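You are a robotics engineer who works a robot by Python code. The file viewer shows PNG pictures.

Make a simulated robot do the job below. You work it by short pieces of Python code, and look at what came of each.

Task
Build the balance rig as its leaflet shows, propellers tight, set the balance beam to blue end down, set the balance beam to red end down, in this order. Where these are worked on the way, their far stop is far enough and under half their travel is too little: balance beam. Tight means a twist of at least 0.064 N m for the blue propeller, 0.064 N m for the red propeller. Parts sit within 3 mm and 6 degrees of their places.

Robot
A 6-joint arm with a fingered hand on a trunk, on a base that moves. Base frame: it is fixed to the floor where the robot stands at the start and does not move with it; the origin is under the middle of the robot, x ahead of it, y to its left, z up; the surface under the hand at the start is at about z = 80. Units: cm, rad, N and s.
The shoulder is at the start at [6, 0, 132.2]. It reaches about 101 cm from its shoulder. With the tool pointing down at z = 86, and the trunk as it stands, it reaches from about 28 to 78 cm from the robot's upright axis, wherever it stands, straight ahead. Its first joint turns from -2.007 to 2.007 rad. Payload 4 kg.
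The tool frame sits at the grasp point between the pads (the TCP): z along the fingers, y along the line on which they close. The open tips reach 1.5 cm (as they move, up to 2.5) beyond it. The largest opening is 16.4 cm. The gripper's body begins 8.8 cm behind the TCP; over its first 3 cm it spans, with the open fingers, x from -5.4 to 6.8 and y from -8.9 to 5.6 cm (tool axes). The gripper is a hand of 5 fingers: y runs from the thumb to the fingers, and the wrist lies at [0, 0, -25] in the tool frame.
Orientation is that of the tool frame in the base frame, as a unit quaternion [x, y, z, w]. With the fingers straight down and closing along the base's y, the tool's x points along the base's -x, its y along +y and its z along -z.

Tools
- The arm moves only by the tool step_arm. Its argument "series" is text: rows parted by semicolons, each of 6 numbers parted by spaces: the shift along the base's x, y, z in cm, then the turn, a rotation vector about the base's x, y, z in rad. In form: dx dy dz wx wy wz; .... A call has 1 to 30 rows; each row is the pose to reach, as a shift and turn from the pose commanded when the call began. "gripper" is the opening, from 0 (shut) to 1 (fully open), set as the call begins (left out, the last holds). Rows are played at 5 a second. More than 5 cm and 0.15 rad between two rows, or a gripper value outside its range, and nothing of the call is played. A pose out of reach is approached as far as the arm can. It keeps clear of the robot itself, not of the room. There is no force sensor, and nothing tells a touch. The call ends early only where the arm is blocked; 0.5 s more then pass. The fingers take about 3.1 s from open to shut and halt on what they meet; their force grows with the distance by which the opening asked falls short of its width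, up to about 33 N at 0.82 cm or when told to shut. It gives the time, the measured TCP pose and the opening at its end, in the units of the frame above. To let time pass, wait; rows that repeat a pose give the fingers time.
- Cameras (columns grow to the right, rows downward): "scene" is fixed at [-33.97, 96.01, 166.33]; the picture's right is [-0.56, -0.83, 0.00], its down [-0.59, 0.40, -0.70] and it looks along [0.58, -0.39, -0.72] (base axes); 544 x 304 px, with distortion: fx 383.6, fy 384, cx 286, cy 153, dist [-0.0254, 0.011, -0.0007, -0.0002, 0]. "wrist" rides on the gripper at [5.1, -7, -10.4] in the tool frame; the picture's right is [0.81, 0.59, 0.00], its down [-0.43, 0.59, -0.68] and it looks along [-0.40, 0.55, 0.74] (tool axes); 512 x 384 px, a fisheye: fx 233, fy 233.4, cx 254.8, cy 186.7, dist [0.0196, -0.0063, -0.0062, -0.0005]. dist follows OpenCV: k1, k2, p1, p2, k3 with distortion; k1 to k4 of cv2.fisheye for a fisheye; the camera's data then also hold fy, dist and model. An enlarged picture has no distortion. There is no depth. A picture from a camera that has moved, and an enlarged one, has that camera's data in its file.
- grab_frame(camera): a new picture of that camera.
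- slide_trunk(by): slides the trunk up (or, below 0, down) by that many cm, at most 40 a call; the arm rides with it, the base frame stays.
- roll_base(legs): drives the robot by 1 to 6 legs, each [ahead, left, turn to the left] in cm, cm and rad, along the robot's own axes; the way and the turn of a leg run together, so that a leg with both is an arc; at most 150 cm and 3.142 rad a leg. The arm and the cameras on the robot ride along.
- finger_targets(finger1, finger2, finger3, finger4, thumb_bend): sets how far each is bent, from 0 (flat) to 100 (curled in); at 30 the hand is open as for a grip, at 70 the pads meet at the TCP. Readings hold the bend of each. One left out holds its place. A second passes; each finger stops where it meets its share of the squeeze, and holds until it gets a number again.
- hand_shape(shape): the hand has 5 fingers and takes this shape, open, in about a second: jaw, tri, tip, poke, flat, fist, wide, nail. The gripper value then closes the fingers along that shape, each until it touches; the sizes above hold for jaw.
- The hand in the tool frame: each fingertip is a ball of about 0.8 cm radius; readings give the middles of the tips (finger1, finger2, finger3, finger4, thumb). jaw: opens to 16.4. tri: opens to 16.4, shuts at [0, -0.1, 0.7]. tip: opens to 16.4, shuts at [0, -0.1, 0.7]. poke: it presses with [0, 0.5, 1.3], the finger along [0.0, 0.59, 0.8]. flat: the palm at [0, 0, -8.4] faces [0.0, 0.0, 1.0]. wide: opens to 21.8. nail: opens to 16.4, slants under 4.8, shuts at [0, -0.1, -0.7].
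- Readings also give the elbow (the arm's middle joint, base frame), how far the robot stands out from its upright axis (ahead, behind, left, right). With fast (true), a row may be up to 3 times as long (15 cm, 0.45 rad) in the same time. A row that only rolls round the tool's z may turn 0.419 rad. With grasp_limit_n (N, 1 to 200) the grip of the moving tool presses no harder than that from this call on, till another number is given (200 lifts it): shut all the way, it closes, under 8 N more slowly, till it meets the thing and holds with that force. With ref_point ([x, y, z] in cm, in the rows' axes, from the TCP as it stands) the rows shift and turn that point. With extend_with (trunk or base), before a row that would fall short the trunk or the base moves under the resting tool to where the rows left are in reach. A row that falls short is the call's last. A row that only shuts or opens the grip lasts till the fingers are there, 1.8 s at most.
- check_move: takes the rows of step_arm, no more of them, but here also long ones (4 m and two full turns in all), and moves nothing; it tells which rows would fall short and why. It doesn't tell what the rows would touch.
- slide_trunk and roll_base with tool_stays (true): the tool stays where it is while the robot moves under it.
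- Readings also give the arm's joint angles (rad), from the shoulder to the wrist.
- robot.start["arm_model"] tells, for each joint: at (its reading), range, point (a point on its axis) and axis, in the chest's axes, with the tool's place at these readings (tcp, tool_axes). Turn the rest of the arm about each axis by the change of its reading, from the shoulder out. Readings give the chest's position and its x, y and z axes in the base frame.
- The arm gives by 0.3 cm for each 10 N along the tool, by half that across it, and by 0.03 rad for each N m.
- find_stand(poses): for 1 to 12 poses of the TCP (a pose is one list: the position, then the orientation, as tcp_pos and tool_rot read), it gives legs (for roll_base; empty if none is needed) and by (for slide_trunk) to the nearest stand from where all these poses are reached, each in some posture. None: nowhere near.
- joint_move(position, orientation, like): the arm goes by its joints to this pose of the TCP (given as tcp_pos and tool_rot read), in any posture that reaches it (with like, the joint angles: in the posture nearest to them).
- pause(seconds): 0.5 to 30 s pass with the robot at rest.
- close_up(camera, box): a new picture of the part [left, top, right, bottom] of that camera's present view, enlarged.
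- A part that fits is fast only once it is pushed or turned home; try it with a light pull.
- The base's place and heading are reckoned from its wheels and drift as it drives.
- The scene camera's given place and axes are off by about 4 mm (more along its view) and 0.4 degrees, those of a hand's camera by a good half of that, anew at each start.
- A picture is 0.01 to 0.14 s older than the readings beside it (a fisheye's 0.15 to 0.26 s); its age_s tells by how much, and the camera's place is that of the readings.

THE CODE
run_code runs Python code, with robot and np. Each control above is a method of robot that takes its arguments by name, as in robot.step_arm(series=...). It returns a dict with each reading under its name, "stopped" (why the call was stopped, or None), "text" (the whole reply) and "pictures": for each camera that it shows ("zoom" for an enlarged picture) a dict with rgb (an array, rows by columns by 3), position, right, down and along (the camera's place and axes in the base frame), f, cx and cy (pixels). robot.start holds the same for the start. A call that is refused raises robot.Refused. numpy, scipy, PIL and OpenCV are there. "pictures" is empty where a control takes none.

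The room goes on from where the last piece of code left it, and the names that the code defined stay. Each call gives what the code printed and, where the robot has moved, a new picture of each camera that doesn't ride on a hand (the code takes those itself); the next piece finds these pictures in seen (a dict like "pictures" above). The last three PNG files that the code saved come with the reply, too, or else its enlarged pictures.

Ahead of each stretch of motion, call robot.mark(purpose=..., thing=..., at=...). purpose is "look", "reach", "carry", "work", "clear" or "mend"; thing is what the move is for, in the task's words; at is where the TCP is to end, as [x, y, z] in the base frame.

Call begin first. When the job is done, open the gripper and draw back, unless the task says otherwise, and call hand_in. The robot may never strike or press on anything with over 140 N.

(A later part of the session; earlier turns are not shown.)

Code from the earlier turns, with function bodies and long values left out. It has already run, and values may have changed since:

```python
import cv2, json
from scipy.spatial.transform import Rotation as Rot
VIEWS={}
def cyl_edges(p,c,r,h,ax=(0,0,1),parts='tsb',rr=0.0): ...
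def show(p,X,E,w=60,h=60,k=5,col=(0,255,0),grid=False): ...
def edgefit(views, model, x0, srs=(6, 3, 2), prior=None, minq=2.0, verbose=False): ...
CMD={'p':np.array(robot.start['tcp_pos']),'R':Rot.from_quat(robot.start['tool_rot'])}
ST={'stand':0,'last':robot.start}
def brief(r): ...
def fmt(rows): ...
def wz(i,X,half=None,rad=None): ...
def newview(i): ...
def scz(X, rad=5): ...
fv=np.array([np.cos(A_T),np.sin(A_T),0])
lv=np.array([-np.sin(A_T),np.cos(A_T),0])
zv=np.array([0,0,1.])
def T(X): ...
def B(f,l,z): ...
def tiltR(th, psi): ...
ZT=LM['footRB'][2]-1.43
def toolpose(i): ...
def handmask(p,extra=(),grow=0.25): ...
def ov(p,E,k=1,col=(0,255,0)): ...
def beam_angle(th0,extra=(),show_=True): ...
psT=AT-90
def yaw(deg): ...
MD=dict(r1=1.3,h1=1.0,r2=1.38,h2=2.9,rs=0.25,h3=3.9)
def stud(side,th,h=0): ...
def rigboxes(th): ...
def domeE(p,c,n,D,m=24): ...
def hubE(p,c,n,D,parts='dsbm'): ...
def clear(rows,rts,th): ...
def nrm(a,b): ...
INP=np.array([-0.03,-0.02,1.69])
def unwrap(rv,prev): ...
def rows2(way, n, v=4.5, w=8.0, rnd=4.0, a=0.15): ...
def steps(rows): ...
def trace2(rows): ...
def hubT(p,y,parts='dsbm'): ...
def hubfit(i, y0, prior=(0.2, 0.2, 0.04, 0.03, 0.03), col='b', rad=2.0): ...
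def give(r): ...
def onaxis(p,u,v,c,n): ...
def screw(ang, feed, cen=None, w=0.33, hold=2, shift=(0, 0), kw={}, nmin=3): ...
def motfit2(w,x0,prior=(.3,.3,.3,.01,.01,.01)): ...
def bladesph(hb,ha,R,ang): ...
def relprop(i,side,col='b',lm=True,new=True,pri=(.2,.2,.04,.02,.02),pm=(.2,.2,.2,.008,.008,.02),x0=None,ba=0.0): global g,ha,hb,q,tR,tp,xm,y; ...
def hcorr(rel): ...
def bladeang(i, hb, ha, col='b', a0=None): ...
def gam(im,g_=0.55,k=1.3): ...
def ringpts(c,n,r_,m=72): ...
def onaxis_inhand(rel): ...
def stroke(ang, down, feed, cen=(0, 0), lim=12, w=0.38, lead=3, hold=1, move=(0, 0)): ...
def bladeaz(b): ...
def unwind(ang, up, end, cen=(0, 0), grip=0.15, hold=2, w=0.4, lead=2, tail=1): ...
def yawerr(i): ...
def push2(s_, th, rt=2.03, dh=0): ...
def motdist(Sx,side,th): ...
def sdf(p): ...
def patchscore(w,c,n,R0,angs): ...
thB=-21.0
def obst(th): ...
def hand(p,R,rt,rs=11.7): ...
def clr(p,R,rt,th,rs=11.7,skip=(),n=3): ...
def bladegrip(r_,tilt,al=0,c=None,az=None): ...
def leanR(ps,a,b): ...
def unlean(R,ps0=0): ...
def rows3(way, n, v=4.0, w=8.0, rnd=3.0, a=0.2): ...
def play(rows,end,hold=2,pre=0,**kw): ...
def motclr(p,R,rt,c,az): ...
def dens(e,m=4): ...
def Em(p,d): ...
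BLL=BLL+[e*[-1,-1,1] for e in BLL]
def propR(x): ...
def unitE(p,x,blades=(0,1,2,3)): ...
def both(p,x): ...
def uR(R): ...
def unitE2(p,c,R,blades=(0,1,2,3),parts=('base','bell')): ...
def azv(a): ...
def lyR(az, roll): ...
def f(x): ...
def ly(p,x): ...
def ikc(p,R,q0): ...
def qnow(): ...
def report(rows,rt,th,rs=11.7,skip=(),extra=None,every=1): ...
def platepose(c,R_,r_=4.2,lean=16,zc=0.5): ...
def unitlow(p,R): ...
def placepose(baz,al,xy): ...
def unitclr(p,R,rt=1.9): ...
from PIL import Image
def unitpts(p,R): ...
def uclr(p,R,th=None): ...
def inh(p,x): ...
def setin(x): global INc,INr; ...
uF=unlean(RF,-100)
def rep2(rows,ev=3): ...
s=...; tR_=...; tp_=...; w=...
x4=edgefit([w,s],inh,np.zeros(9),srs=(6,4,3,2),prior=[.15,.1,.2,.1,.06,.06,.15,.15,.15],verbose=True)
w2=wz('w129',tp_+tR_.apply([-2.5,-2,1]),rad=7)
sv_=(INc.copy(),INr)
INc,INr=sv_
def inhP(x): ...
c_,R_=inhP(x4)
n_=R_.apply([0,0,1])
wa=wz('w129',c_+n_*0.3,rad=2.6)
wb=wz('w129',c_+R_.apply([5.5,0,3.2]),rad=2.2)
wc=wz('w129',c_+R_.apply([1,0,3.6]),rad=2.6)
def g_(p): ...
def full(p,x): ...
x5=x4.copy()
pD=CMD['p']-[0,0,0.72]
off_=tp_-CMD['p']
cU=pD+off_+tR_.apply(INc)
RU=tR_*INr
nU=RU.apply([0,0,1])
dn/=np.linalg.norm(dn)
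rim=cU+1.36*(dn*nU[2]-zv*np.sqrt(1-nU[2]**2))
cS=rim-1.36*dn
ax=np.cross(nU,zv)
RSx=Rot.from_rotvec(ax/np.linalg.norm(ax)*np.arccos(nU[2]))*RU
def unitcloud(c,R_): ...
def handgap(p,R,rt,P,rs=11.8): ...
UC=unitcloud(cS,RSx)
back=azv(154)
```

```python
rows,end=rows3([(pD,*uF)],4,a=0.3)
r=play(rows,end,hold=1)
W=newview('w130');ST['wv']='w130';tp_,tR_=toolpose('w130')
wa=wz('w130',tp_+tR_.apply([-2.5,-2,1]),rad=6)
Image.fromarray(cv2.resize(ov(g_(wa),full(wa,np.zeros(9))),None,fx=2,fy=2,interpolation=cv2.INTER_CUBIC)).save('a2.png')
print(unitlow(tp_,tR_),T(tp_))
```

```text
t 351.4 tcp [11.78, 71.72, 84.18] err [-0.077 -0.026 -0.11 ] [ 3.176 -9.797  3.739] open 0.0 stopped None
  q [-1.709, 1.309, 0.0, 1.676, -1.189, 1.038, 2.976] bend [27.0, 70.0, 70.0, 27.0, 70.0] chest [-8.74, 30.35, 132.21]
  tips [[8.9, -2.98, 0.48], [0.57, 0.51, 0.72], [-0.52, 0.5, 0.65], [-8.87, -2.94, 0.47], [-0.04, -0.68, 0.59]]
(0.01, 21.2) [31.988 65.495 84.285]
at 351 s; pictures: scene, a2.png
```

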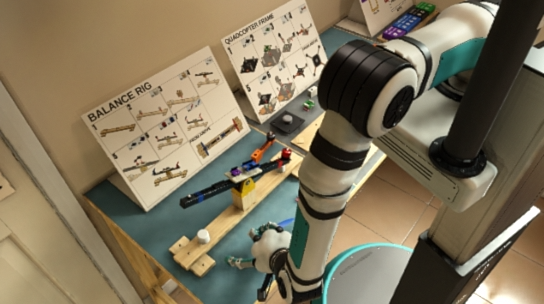

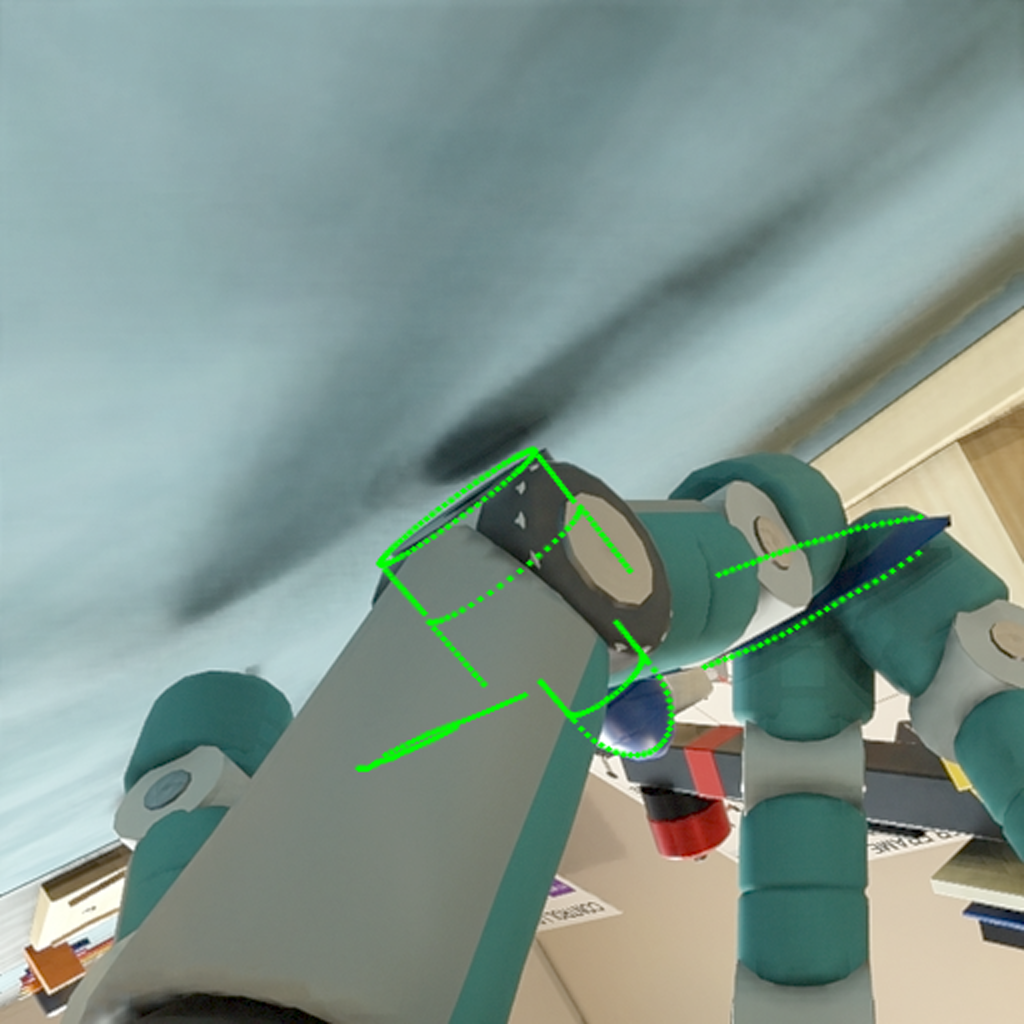

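```python
rows,end=rows3([(CMD['p']-[0,0,0.12],*uF)],1,a=0.3)
r=play(rows,end,hold=0)
r=robot.step_arm(series=fmt(np.zeros((3,6))),gripper=0.155);brief(r);print(r['fingertips'])
W=newview('w131');ST['wv']='w131';tp_,tR_=toolpose('w131')
wa=wz('w131',tp_+tR_.apply([-2.5,-2,1]),rad=6);s=scz(cS+[0,0,2],8)
Image.fromarray(cv2.resize(ov(g_(wa),unitE2(wa,cS,RSx)),None,fx=2,fy=2,interpolation=cv2.INTER_CUBIC)).save('a2.png')
Image.fromarray(cv2.resize(ov(s,unitE2(s,cS,RSx)),None,fx=2,fy=2,interpolation=cv2.INTER_CUBIC)).save('a1.png')
```

```text
t 351.9 tcp [11.74, 71.68, 84.12] err [-0.117 -0.066 -0.05 ] [ 3.176 -9.797  3.739] open 0.0 stopped None
  q [-1.709, 1.314, 0.0, 1.672, -1.19, 1.038, 2.978] bend [27.0, 70.0, 70.0, 27.0, 70.0] chest [-8.74, 30.35, 132.21]
  tips [[8.9, -2.98, 0.48], [0.57, 0.51, 0.72], [-0.52, 0.5, 0.65], [-8.87, -2.94, 0.47], [-0.04, -0.68, 0.59]]
t 354.0 tcp [11.74, 71.68, 84.14] err [-0.117 -0.066 -0.03 ] [ 3.176 -9.797  3.739] open 2.49 stopped None
  q [-1.709, 1.314, 0.0, 1.672, -1.189, 1.038, 2.976] bend [0.0, 64.0, 64.0, 0.0, 64.0] chest [-8.74, 30.34, 132.21]
[[11.17, -3.74, -1.05], [1.2, 1.69, 0.62], [-1.22, 1.67, 0.71], [-11.11, -3.54, -0.85], [0.0, -2.1, 0.74]]
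at 354 s; pictures: scene, a2.png, a1.png
```

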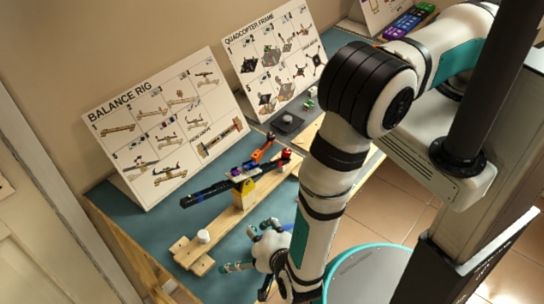

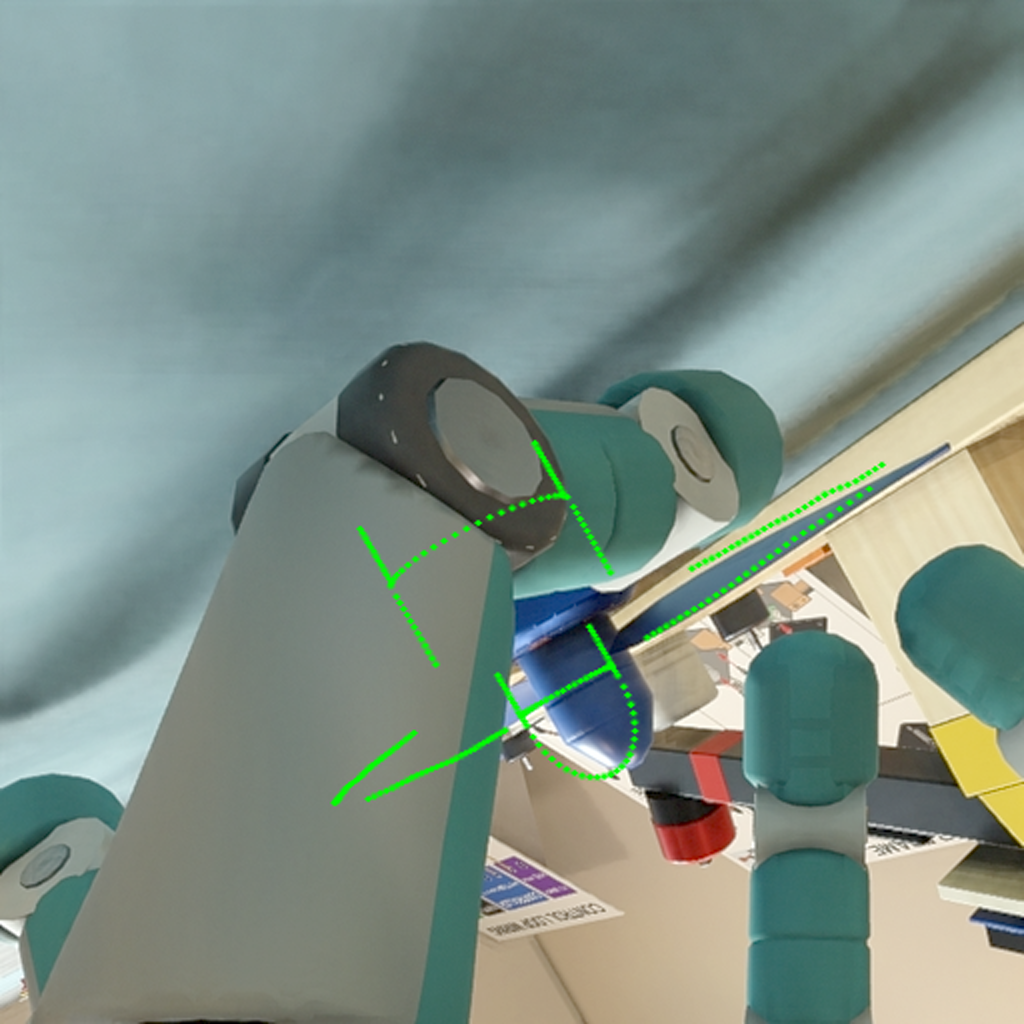

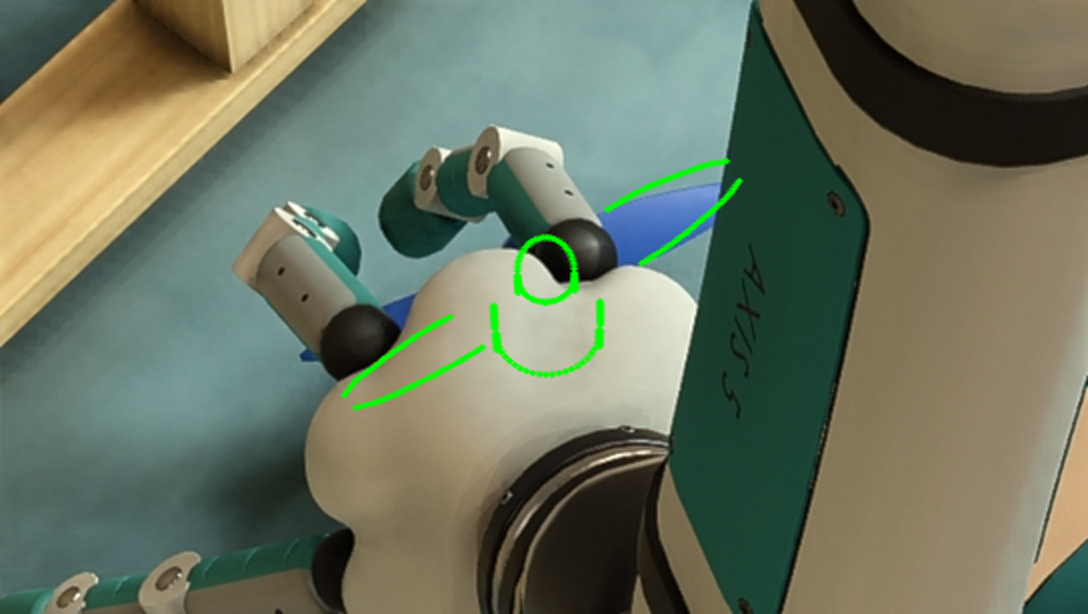

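```python
def upR(az): return Rot.from_matrix(np.stack([azv(az),azv(az+90),zv],1))
def up(p,x):
    c=np.r_[x[:2],ZT]+(x[3:6] if p['vid']!='S' else 0);return unitE2(p,c,upR(x[2]))
handmask(wa);handmask(s)
best=None
for az in(58,62,66):
    xU=edgefit([wa,s],up,np.r_[(cS+0.2*fv+0.2*lv)[:2],az,0,0,0],srs=(8,5,3,2),prior=[.4,.4,6,.2,.2,.15],verbose=True)
Image.fromarray(np.hstack([ov(g_(wa),up(wa,xU)),cv2.resize(ov(s,up(s,xU)),(907,512),interpolation=cv2.INTER_CUBIC)])).save('a1.png')
print(T(np.r_[xU[:2],80]))
```

```text
fit [10.893 67.736 57.927  0.721 -0.067 -0.062] rms 0.42
fit [11.239 68.222 62.901  0.471 -0.64  -0.04 ] rms 0.4
fit [11.209 68.231 63.287  0.471 -0.624 -0.035] rms 0.39
[30.368 62.12  80.   ]
at 354 s; pictures: a1.png
```

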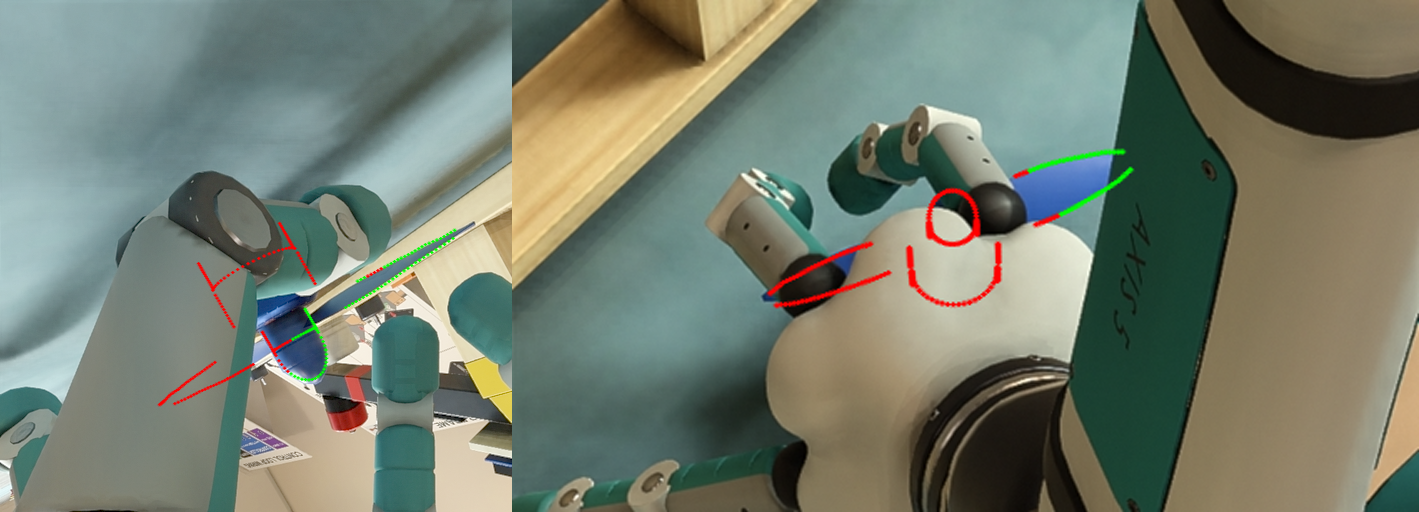

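```python
cU=np.r_[xU[:2],ZT];azU=xU[2]
def bladecloud(c,R_):
    P=[c+R_.apply(BLL[0]*(1-t)+BLL[1]*t) for t in np.linspace(0,1,5)]+[c+R_.apply(BLL[2]*(1-t)+BLL[3]*t) for t in np.linspace(0,1,5)]
    ex=np.array([[sg*r_,sg*t_,3.18+0.4*t_] for sg in(1,-1) for r_,ch in((1.0,.45),(1.4,.6),(1.8,.72),(6.3,.1)) for t_ in np.linspace(-ch,ch,5)])
    return np.vstack(P+[c+R_.apply(ex)])
print(BLL[0][[0,-1]],BLL[1][[0,-1]])
BC=bladecloud(cU,upR(azU))
for b in(0,5,10,15):
    ps=psT+(azU-b-90)
    print(b,[(rt,dz,handgap(cU+[0,0,2.35+dz],yaw(ps),rt,BC)[0]) for rt,dz in((2.15,0),(2.15,.3),(3.2,0),(3.2,.7),(3.2,1.4),(3.8,0),(3.8,1.4))])
print('INP',INP, VIEWS['w131']['tips'])
psG=psT+(azU-3-90);pH=cU+[0,0,7.3];p0=CMD['p'].copy();back=azv(152)
way=[(p0+back*2.0+zv*0.35,*uF),(p0+back*3.6+zv*1.6,*uF),(p0+back*3.6+zv*4.2+azv(62)*-1.0,uF[0]-1,uF[1]*.85,uF[2]*.85),(pH+back*1.5+zv*0.8,psG+2,uF[1]*.35,uF[2]*.35),(pH,psG,0,0)]
rows,end=rows3(way,26,v=2.0,w=9.0,rnd=1.0,a=0.18)
UC=unitcloud(cU+np.r_[xU[3:5]*0.5,0],upR(azU));q=qnow();off_=tp_-CMD['p']
for j,rw in enumerate(rows):
    p=CMD['p']+rw[:3];R=Rot.from_rotvec(rw[3:])*CMD['R'];q=ikc(p,R,q)
    if j%2==0 or j==len(rows)-1: print(j+1,T(p).round(1),q.round(2),clr(p+off_,R,2.1,thB,11.8,(),2),handgap(p+off_,R,2.1,UC))
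print(steps(rows),robot.check_move(series=fmt(rows))['text'].split('\n')[0])
```

```text
[[2.5   0.783 3.461]
 [6.    0.313 3.289]] [[ 2.5   -0.758  2.868]
 [ 6.    -0.28   3.085]]
0 [(2.15, 0, 0.64), (2.15, 0.3, 0.51), (3.2, 0, 1.37), (3.2, 0.7, 1.11), (3.2, 1.4, 1.07), (3.8, 0, 1.77), (3.8, 1.4, 1.51)]
5 [(2.15, 0, 0.78), (2.15, 0.3, 0.66), (3.2, 0, 1.41), (3.2, 0.7, 1.1), (3.2, 1.4, 0.89), (3.8, 0, 1.8), (3.8, 1.4, 1.29)]
10 [(2.15, 0, 0.58), (2.15, 0.3, 0.45), (3.2, 0, 1.18), (3.2, 0.7, 0.89), (3.2, 1.4, 0.67), (3.8, 0, 1.55), (3.8, 1.4, 1.06)]
15 [(2.15, 0, 0.37), (2.15, 0.3, 0.25), (3.2, 0, 0.94), (3.2, 0.7, 0.67), (3.2, 1.4, 0.45), (3.8, 0, 1.28), (3.8, 1.4, 0.82)]
INP [-0.03 -0.02  1.69] [[ 11.17  -3.74  -1.05]
 [  1.2    1.69   0.62]
 [ -1.22   1.67   0.71]
 [-11.11  -3.54  -0.85]
 [  0.    -2.1    0.74]]
1 [31.9 65.3 84.2] [-1.7   1.32  1.67 -1.18  1.03  2.96] [('mat', 0.4), ('fL', 1.5)] (0.64, [0.0, -2.1, 0.6])
3 [31.3 65.7 84.3] [-1.71  1.31  1.66 -1.17  1.03  2.96] [('mat', 0.6), ('fL', 2.1)] (0.89, [-0.0, -2.1, 0.6])
5 [30.2 66.3 84.7] [-1.74  1.31  1.66 -1.13  1.04  2.95] [('mat', 0.9), ('fL', 3.3)] (1.45, [-1.2, 1.7, 0.6])
7 [29.1 66.8 85.7] [-1.76  1.28  1.67 -1.1   1.05  2.93] [('mat', 1.9), ('fL', 4.6)] (2.72, [-1.2, 1.7, 0.6])
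9 [28.6 66.5 87.1] [-1.75  1.2   1.75 -1.1   0.98  2.93] [('mat', 3.5), ('fL', 5.8)] (3.56, [0.0, -2.1, 0.6])
11 [28.4 65.9 88.2] [-1.72  1.11  1.84 -1.1   0.88  2.93] [('mat', 4.9), ('fL', 6.9)] (4.15, [-1.2, 1.7, 0.6])
13 [28.6 65.1 88.3] [-1.67  1.04  1.93 -1.12  0.74  2.91] [('mat', 5.3), ('fL', 7.2)] (3.6, [-1.2, 1.7, 0.6])
15 [28.7 64.3 88.2] [-1.6   0.98  2.   -1.14  0.6   2.88] [('mat', 5.5), ('fL', 7.4)] (3.04, [-1.2, 1.7, 0.6])
17 [28.9 63.4 88.2] [-1.52  0.93  2.06 -1.14  0.47  2.82] [('mat', 5.8), ('deck', 7.7)] (2.65, [-1.2, 1.7, 0.6])
19 [29.2 62.8 88. ] [-1.43  0.9   2.09 -1.09  0.34  2.7 ] [('mat', 5.9), ('deck', 6.8)] (2.32, [-1.2, 1.7, 0.6])
21 [29.7 62.5 87.7] [-1.34  0.89  2.1  -0.85  0.23  2.39] [('bolt', 5.6), ('br', 5.8)] (1.88, [-1.2, 1.7, 0.6])
23 [30.1 62.2 87.5] [-1.26  0.89  2.09 -0.36  0.17  1.84] [('bolt', 4.6), ('br', 4.7)] (1.61, [-1.2, 1.7, 0.6])
25 [30.3 62.1 87.3] [-1.22  0.89  2.08 -0.04  0.17  1.49] [('bolt', 4.1), ('br', 4.2)] (1.53, [-1.2, 1.7, 0.6])
26 [30.4 62.1 87.3] [-1.22  0.89  2.08  0.    0.17  1.44] [('bolt', 4.0), ('br', 4.1)] (1.52, [-1.2, 1.7, 0.6])
(np.float64(0.8), np.float64(0.064), np.float64(0.064)) every row is in reach
at 354 s; pictures: scene
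```

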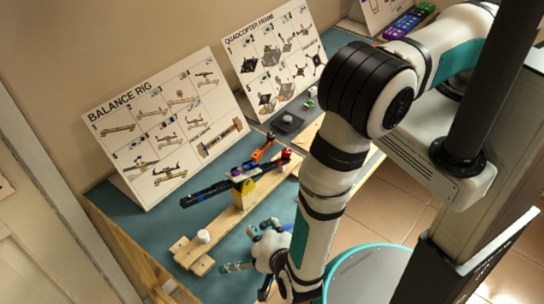

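```python
robot.mark(purpose='mend',thing='blue motor',at=[float(a) for a in cU+[0,0,2.35]])
rows,end=rows3([(p0+back*2.0+zv*0.35,*uF),(p0+back*3.4+zv*1.5,*uF),(p0+back*3.5+zv*3.0,uF[0],uF[1]*.97,uF[2]*.97)],9,v=2.0,w=9.0,rnd=1.0,a=0.3)
r=play(rows,end,hold=0)
W=newview('w132');ST['wv']='w132';tp_,tR_=toolpose('w132')
wa=wz('w132',cU+[0,0,2],rad=7);s=scz(cU+[0,0,2],8)
Image.fromarray(np.hstack([ov(g_(wa),up(wa,xU)),cv2.resize(ov(s,up(s,xU)),(907,512),interpolation=cv2.INTER_CUBIC)])).save('a1.png')
```

```text
t 356.2 tcp [8.38, 72.37, 87.22] err [-0.045 -0.06   0.05 ] [ 1.652 -7.937  2.29 ] open 2.49 stopped None
  q [-1.77, 1.22, 0.0, 1.719, -1.096, 1.037, 2.927] bend [0.0, 64.0, 64.0, 0.0, 64.0] chest [-8.76, 30.34, 132.21]
  tips [[11.17, -3.74, -1.05], [1.2, 1.69, 0.62], [-1.22, 1.67, 0.71], [-11.11, -3.54, -0.85], [0.0, -2.1, 0.74]]
at 356 s; pictures: scene, a1.png
```

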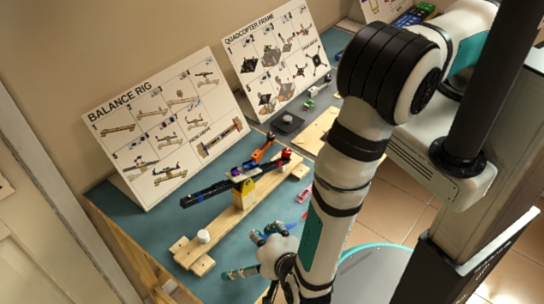

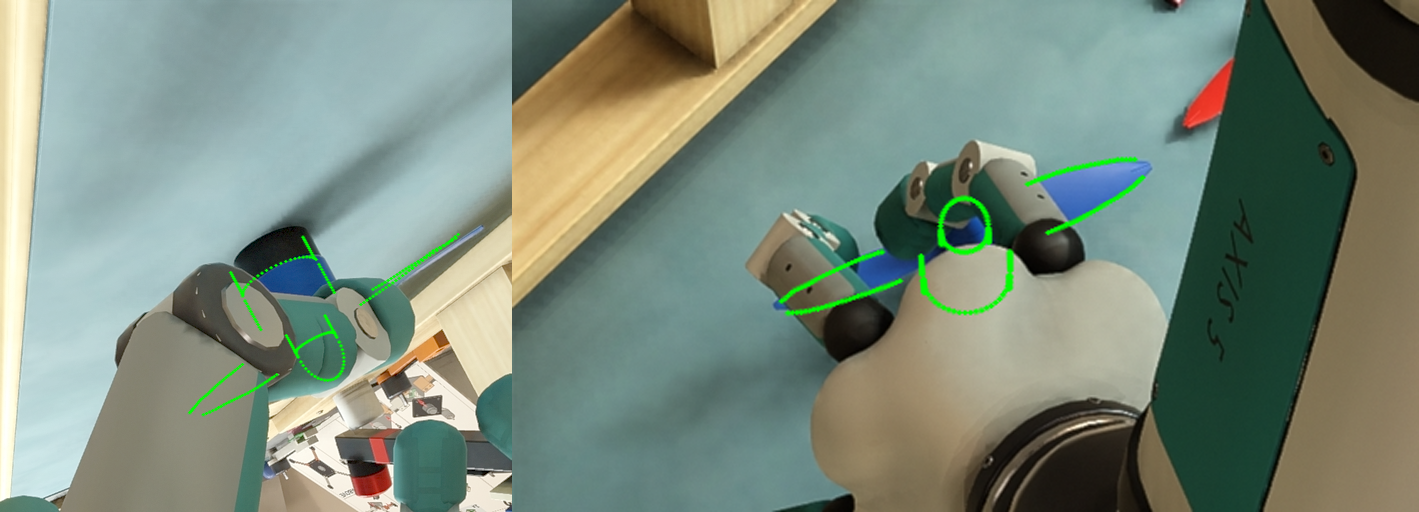

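```python
handmask(wa,grow=.1);handmask(s,grow=.1)
xU=edgefit([wa,s],up,np.r_[xU[:3],0.3,-0.2,0],srs=(8,5,3,2),prior=[.3,.3,4,.3,.3,.15],verbose=True)
cU=np.r_[xU[:2],ZT];azU=xU[2];print(T(cU),azU)
psG=psT+(azU-2-90);pH=cU+[0,0,7.0]
way=[(B(28.6,65.6,88.2),uF[0]-1,uF[1]*.82,uF[2]*.82),(pH+back*1.3+zv*0.9,psG+2,uF[1]*.35,uF[2]*.35),(pH,psG,0,0)]
rows,end=rows3(way,16,v=2.0,w=9.0,rnd=1.0,a=0.25)
UC=unitcloud(cU,upR(azU));q=qnow();wv=9
for j,rw in enumerate(rows):
    p=CMD['p']+rw[:3];R=Rot.from_rotvec(rw[3:])*CMD['R'];q=ikc(p,R,q);c=clr(p,R,3.3,thB,11.8,(),2);g=handgap(p,R,3.3,UC);wv=min(wv,c[0][1],g[0])
    if j%3==0 or j==len(rows)-1: print(j+1,T(p).round(1),q.round(2),c,g)
print(steps(rows),wv)
if wv>1.0:
    r=play(rows,end,hold=1,gripper=0.31,grasp_limit_n=22)
    W=newview('w133');ST['wv']='w133';tp_,tR_=toolpose('w133')
    wa=wz('w133',cU+[0,0,2.5],rad=7.5);s=scz(cU+[0,0,2],8)
    Image.fromarray(np.hstack([ov(wa,up(wa,xU*[1,1,1,0,0,0])),cv2.resize(ov(s,up(s,xU)),(907,512),interpolation=cv2.INTER_CUBIC)])).save('a1.png')
    Image.fromarray(W['rgb']).resize((1024,768),Image.BICUBIC).save('a0.png')
```

```text
fit [11.262 68.198 62.501  0.673 -0.475  0.155] rms 0.34
[30.409 62.073 80.026] 62.50118334740007
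1 [28.9 66.9 87.2] [-1.76  1.22  1.72 -1.1   1.02  2.92] [('mat', 2.7), ('fL', 5.4)] (3.47, [0.0, -3.3, 0.6])
4 [28.7 65.6 88.1] [-1.71  1.1   1.86 -1.11  0.86  2.93] [('mat', 4.0), ('fL', 6.5)] (3.81, [-0.0, -3.3, 0.6])
7 [29.  64.  88.1] [-1.59  0.98  2.   -1.16  0.6   2.88] [('mat', 4.7), ('fL', 7.1)] (3.31, [-1.9, 2.7, 0.6])
10 [29.4 62.7 87.8] [-1.44  0.91  2.09 -1.12  0.35  2.72] [('mat', 5.4), ('deck', 6.0)] (3.15, [-1.9, 2.7, 0.6])
13 [30.1 62.2 87.3] [-1.28  0.89  2.09 -0.53  0.17  2.01] [('bolt', 4.0), ('br', 4.1)] (2.66, [-1.9, 2.7, 0.6])
16 [30.4 62.1 87. ] [-1.22  0.9   2.07  0.    0.17  1.44] [('br', 3.2), ('bolt', 3.3)] (2.55, [-0.0, -3.3, 0.6])
(np.float64(0.64), np.float64(0.079), np.float64(0.079)) 2.55
t 359.9 tcp [11.36, 68.26, 87.09] err [0.098 0.062 0.064] [  1.553 -11.562   0.421] open 4.92 stopped None
  q [-1.227, 0.892, 0.0, 2.082, -0.066, 0.159, 1.515] bend [0.0, 58.0, 58.0, 0.0, 58.0] chest [-8.66, 30.21, 132.15]
  tips [[11.17, -3.74, -1.05], [1.86, 2.75, 0.73], [-1.8, 2.77, 0.68], [-11.11, -3.54, -0.85], [0.0, -3.4, 0.71]]
at 360 s; pictures: scene, a1.png, a0.png
```

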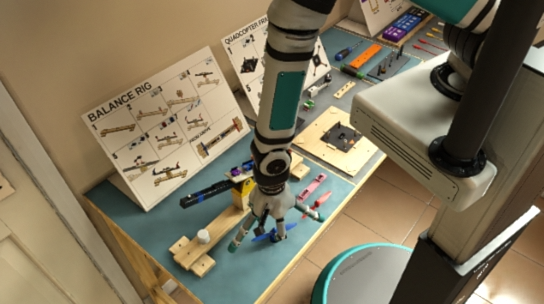

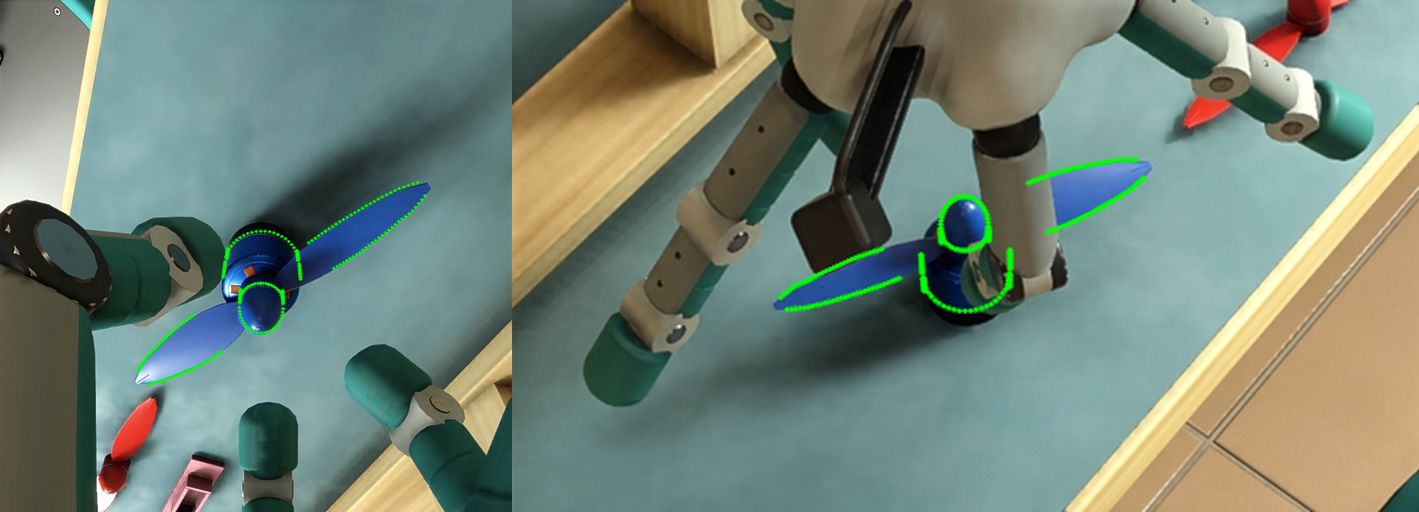

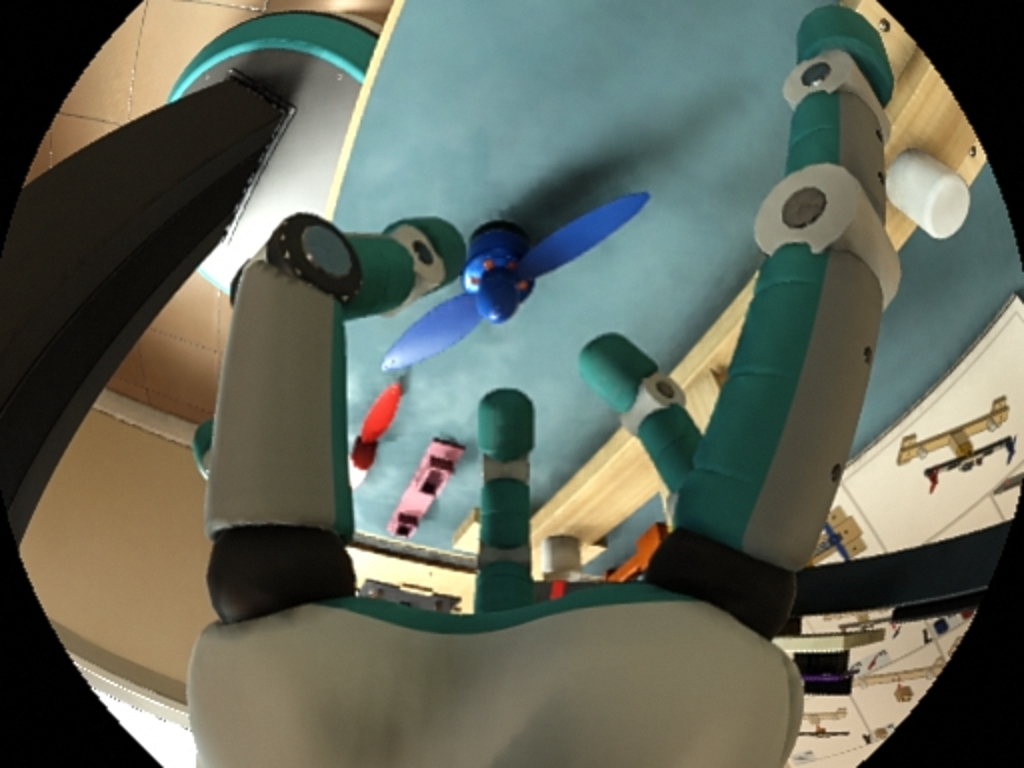

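```python
wz_=handmask(wz('w133',cU+[0,0,2.5],rad=3.2),grow=.1);handmask(wa,grow=.1);handmask(s,grow=.1)
xU=edgefit([wa,wz_,s],up,np.r_[xU[:3],0,0,0],srs=(4,3,2,1.2),prior=[.3,.3,4,.2,.2,.1],verbose=True)
cU=np.r_[xU[:2],ZT];azU=xU[2];cW=cU+xU[3:6]
print(T(cU),azU,'in tool',tR_.inv().apply(cW-tp_),'tool-cmd',T(tp_)-T(CMD['p']),(tR_*CMD['R'].inv()).as_rotvec())
Image.fromarray(np.hstack([ov(wz_,up(wz_,xU),1.5),ov(wa,up(wa,xU),1.5)])).save('a1.png')
off_=tp_-CMD['p'];pG=cW+[0,0,2.3]-off_
print(T(pG),clr(pG+off_,tR_,3.3,thB,11.8,(),4),clr(pG+off_,tR_,2.15,thB,9.4,(),4))
```

```text
fit [11.251 68.185 62.469  0.042 -0.087 -0.029] rms 0.4
[30.395 62.064 80.026] 62.46948578425841 in tool [-0.376 -0.124  6.784] tool-cmd [ 0.225  0.176 -0.244] [ 0.001 -0.01   0.001]
[30.185 61.794 82.54 ] [('mat', 0.8), ('post', 3.2), ('br', 3.6), ('rail', 3.7)] [('mat', 0.8), ('rprop', 3.1), ('post', 3.8), ('br', 4.1)]
at 360 s; pictures: a1.png
```

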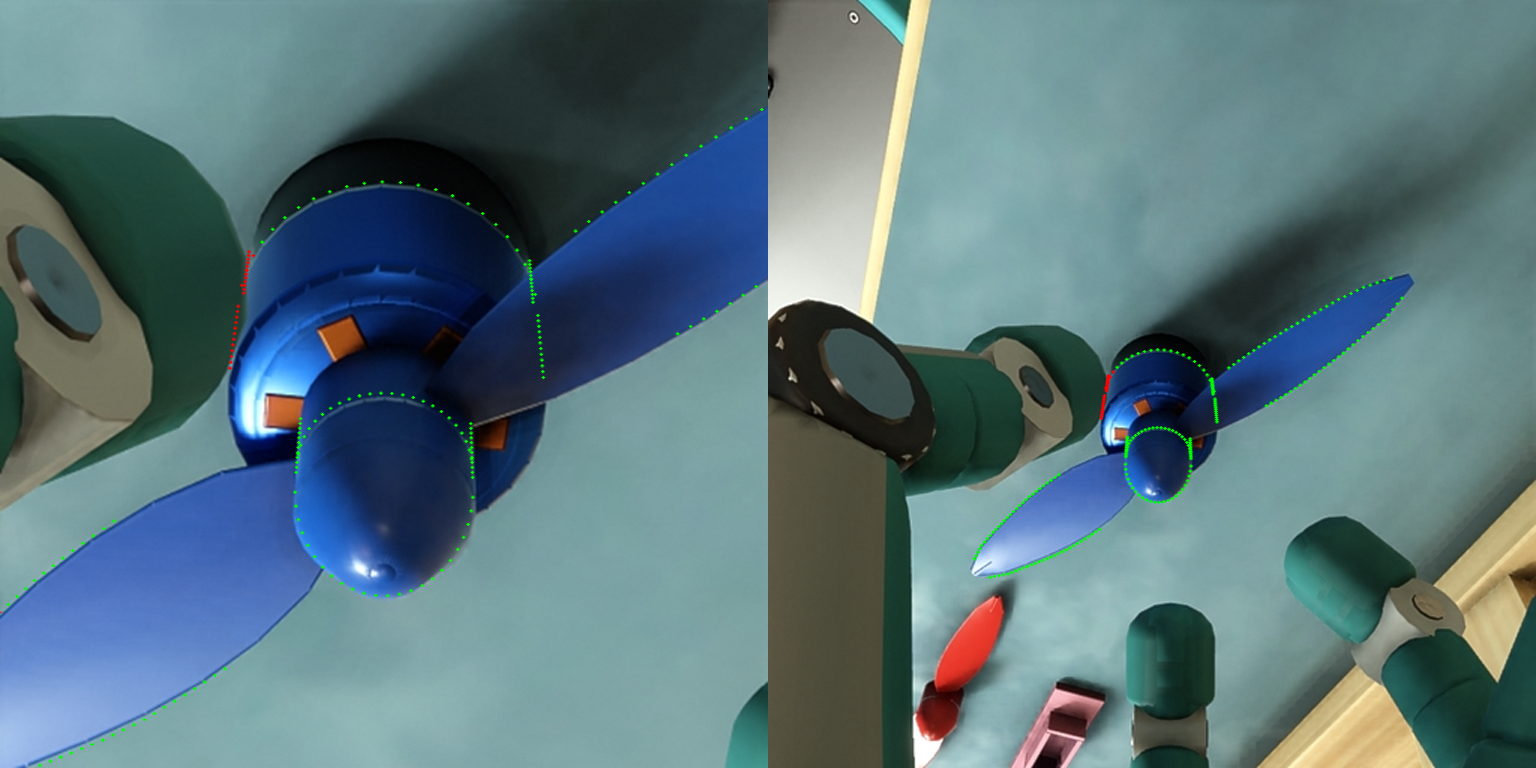

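```python
rows,end=rows3([(pG+[0,0,3.2],psG,0,0),(pG,psG,0,0)],9,rnd=0.8,a=0.3)
r=play(rows,end,hold=1)
W=newview('w134');ST['wv']='w134';tp_,tR_=toolpose('w134')
wz_=handmask(wz('w134',cW+[0,0,2.5],rad=3.6),grow=.1)
def upw(p,x): return unitE2(p,x[:3],upR(x[3]))
xw=edgefit([wz_],upw,np.r_[cW,azU],srs=(4,3,2,1.2),prior=[.3,.3,.1,3],verbose=True)
print('in tool',tR_.inv().apply(xw[:3]-tp_),(tR_*CMD['R'].inv()).as_rotvec())
Image.fromarray(ov(wz_,upw(wz_,xw),1.5)).save('a1.png')
```

```text
t 362.1 tcp [11.19, 67.79, 82.67] err [ 0.062 -0.076  0.13 ] [  1.553 -11.562   0.421] open 4.92 stopped None
  q [-1.229, 1.014, 0.0, 2.026, -0.115, 0.093, 1.567] bend [0.0, 58.0, 58.0, 0.0, 58.0] chest [-8.65, 30.21, 132.15]
  tips [[11.17, -3.74, -1.05], [1.86, 2.75, 0.73], [-1.8, 2.77, 0.68], [-11.11, -3.54, -0.85], [0.0, -3.4, 0.71]]
fit [11.241 68.242 79.779 62.048] rms 0.52
in tool [0.128 0.079 2.645] [ 0.003 -0.011 -0.   ]
at 362 s; pictures: scene, a1.png
```

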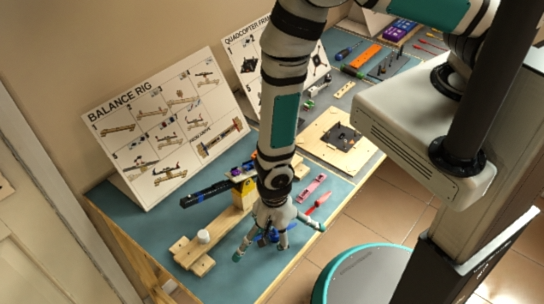

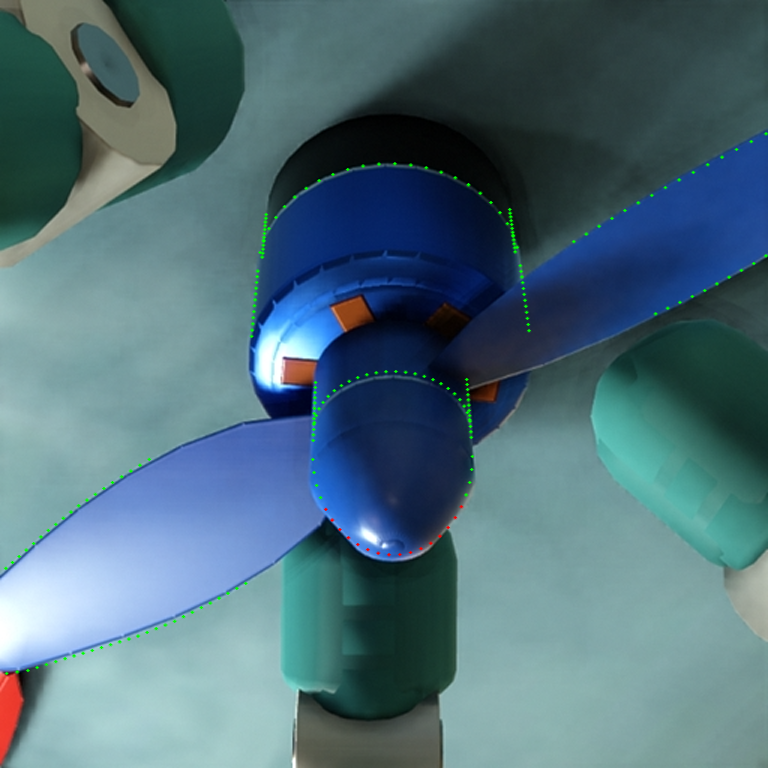

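```python
dlt=tR_.apply([0.16,0.0,0.28])
rows,end=rows3([(CMD['p']+dlt,psG,0,0)],1,a=0.3)
r=play(rows,end,hold=2,gripper=0.0,grasp_limit_n=22)
W=newview('w135');ST['wv']='w135';tp_,tR_=toolpose('w135')
wz_=handmask(wz('w135',cW+[0,0,2.5],rad=3.6),grow=.1);s=handmask(scz(cU+[0,0,2],7),grow=.05)
Image.fromarray(np.hstack([ov(wz_,upw(wz_,xw),1.2),cv2.resize(s['rgb'],(1088,614),interpolation=cv2.INTER_CUBIC)])).save('a1.png')
```

```text
t 363.2 tcp [11.34, 68.12, 82.26] err [ 0.174  0.097 -0.001] [  1.553 -11.562   0.421] open 2.08 stopped None
  q [-1.229, 1.023, 0.0, 2.016, -0.113, 0.094, 1.564] bend [0.0, 63.0, 63.0, 0.0, 65.0] chest [-8.65, 30.22, 132.15]
  tips [[11.17, -3.74, -1.05], [1.11, 1.68, 0.82], [-1.3, 1.86, 0.69], [-11.16, -3.56, -0.94], [0.03, -1.94, 0.72]]
at 363 s; pictures: scene, a1.png
```

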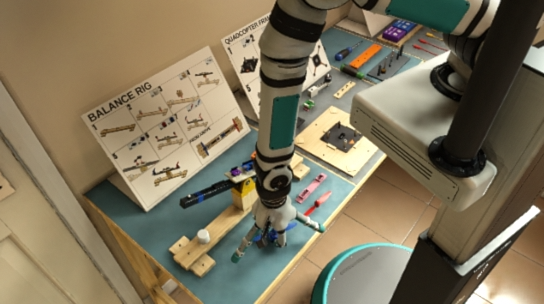

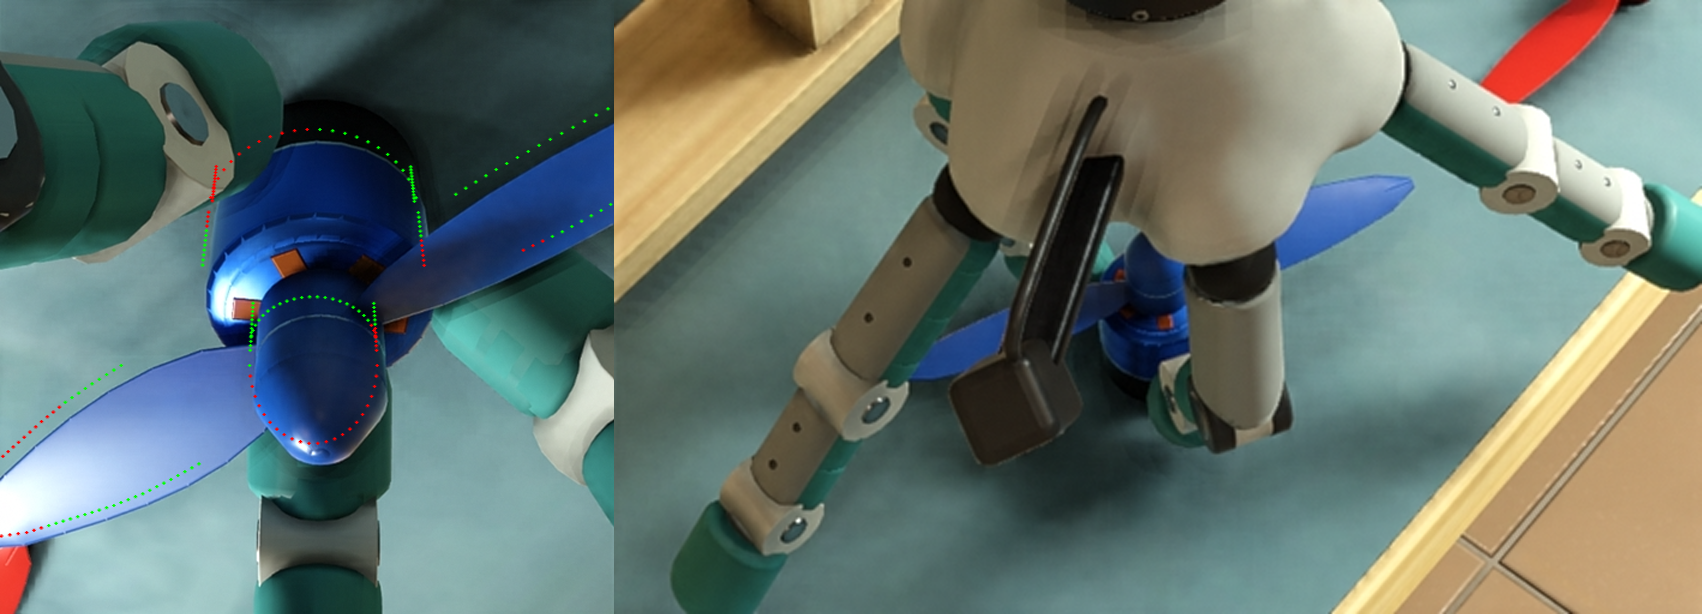

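```python
def inh2(p,x):
    tp,tR=toolpose(ST['wv']);R_=tR*Rot.from_rotvec(x[3:6])*INr;c=tp+tR.apply(INc+x[:3])
    if p['vid']=='S': c=c+x[6:9]
    n=R_.apply([0,0,1])
    return unitE2(p,c,R_)+cyl_edges(p,c,MD['r1'],0.3,n,parts='b')
def setin2(x):
    global INc,INr
    INc=INc+x[:3];INr=Rot.from_rotvec(x[3:6])*INr
INc=np.array([0,0,2.3]);INr=tR_.inv()*upR(azU)
wa=handmask(wz('w135',cW+[0,0,3],rad=7),grow=.0);handmask(wz_,grow=0.0)
x=edgefit([wz_,wa],inh2,np.zeros(9),srs=(5,3,2,1.2),prior=[.3,.3,.15,.03,.03,.1,1,1,1],verbose=True)
Image.fromarray(np.hstack([ov(wz_,inh2(wz_,x),1.5),ov(wa,inh2(wa,x),1.5)])).save('a1.png')
setin2(x);print(INc,INr.apply([0,0,1]),INr.apply([1,0,0]))
thB=beam_angle(-21,show_=False)
for ps in(-115,-100,-85,psT,-60,-45,-25):
    o=[]
    for th in(thB,0,20):
        R=tiltR(th,ps);p=stud(1,th,2.3);o.append((ikc(p,R,qnow()).round(2).tolist() if th!=0 else '',clr(p,R,2.15,th,11.8,('stud','beam'),1),clr(p,R,2.15,th,9.4,('stud',),1)))
    print(round(ps),o)
```

```text
fit [-0.063  0.109  0.022 -0.01   0.026 -0.006  0.     0.     0.   ] rms 0.48
[-0.063  0.109  2.322] [-0.019  0.002 -1.   ] [ 0.999 -0.041 -0.019]
beam angle -21.107240816818834
-115 [([-1.06, 0.71, 1.85, 0.71, 0.41, 0.87], [('esc', 3.0)], [('beam', 0.9)]), ('', [('esc', 3.0)], [('beam', 0.9)]), ([-1.28, 1.28, 1.06, -0.21, 1.11, 1.84], [('bL', 2.2)], [('beam', 0.9)])]
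-100 [([-1.06, 0.71, 1.85, 0.71, 0.41, 0.61], [('esc', 3.3)], [('beam', 0.9)]), ('', [('esc', 3.3)], [('beam', 0.9)]), ([-1.28, 1.28, 1.06, -0.21, 1.11, 1.58], [('bL', 2.3)], [('beam', 0.9)])]
-85 [([-1.06, 0.71, 1.85, 0.71, 0.41, 0.34], [('deck', 3.8)], [('beam', 1.0)]), ('', [('deck', 3.8)], [('beam', 1.0)]), ([-1.28, 1.28, 1.06, -0.21, 1.11, 1.31], [('bL', 2.3)], [('beam', 1.0)])]
-73 [([-1.06, 0.71, 1.85, 0.71, 0.41, 0.14], [('deck', 1.9)], [('beam', 1.1)]), ('', [('deck', 1.9)], [('beam', 1.1)]), ([-1.28, 1.28, 1.06, -0.21, 1.11, 1.11], [('deck', 1.9)], [('beam', 1.1)])]
-60 [([-1.06, 0.71, 1.85, 0.71, 0.41, -0.09], [('pur', 0.0)], [('esc', 0.4)]), ('', [('pur', 0.0)], [('esc', 0.4)]), ([-1.28, 1.28, 1.06, -0.21, 1.11, 0.88], [('pur', 0.0)], [('esc', 0.4)])]
-45 [([-1.06, 0.71, 1.85, 0.71, 0.41, -0.35], [('pur', 0.6)], [('esc', 0.7)]), ('', [('pur', 0.6)], [('esc', 0.7)]), ([-1.28, 1.28, 1.06, -0.21, 1.11, 0.62], [('pur', 0.6)], [('esc', 0.7)])]
-25 [([-1.06, 0.71, 1.85, 0.71, 0.41, -0.7], [('deck', 3.9)], [('beam', 0.9)]), ('', [('deck', 3.9)], [('beam', 0.9)]), ([-1.28, 1.28, 1.06, -0.21, 1.11, 0.27], [('bL', 2.3)], [('beam', 0.9)])]
at 363 s; pictures: a1.png
```

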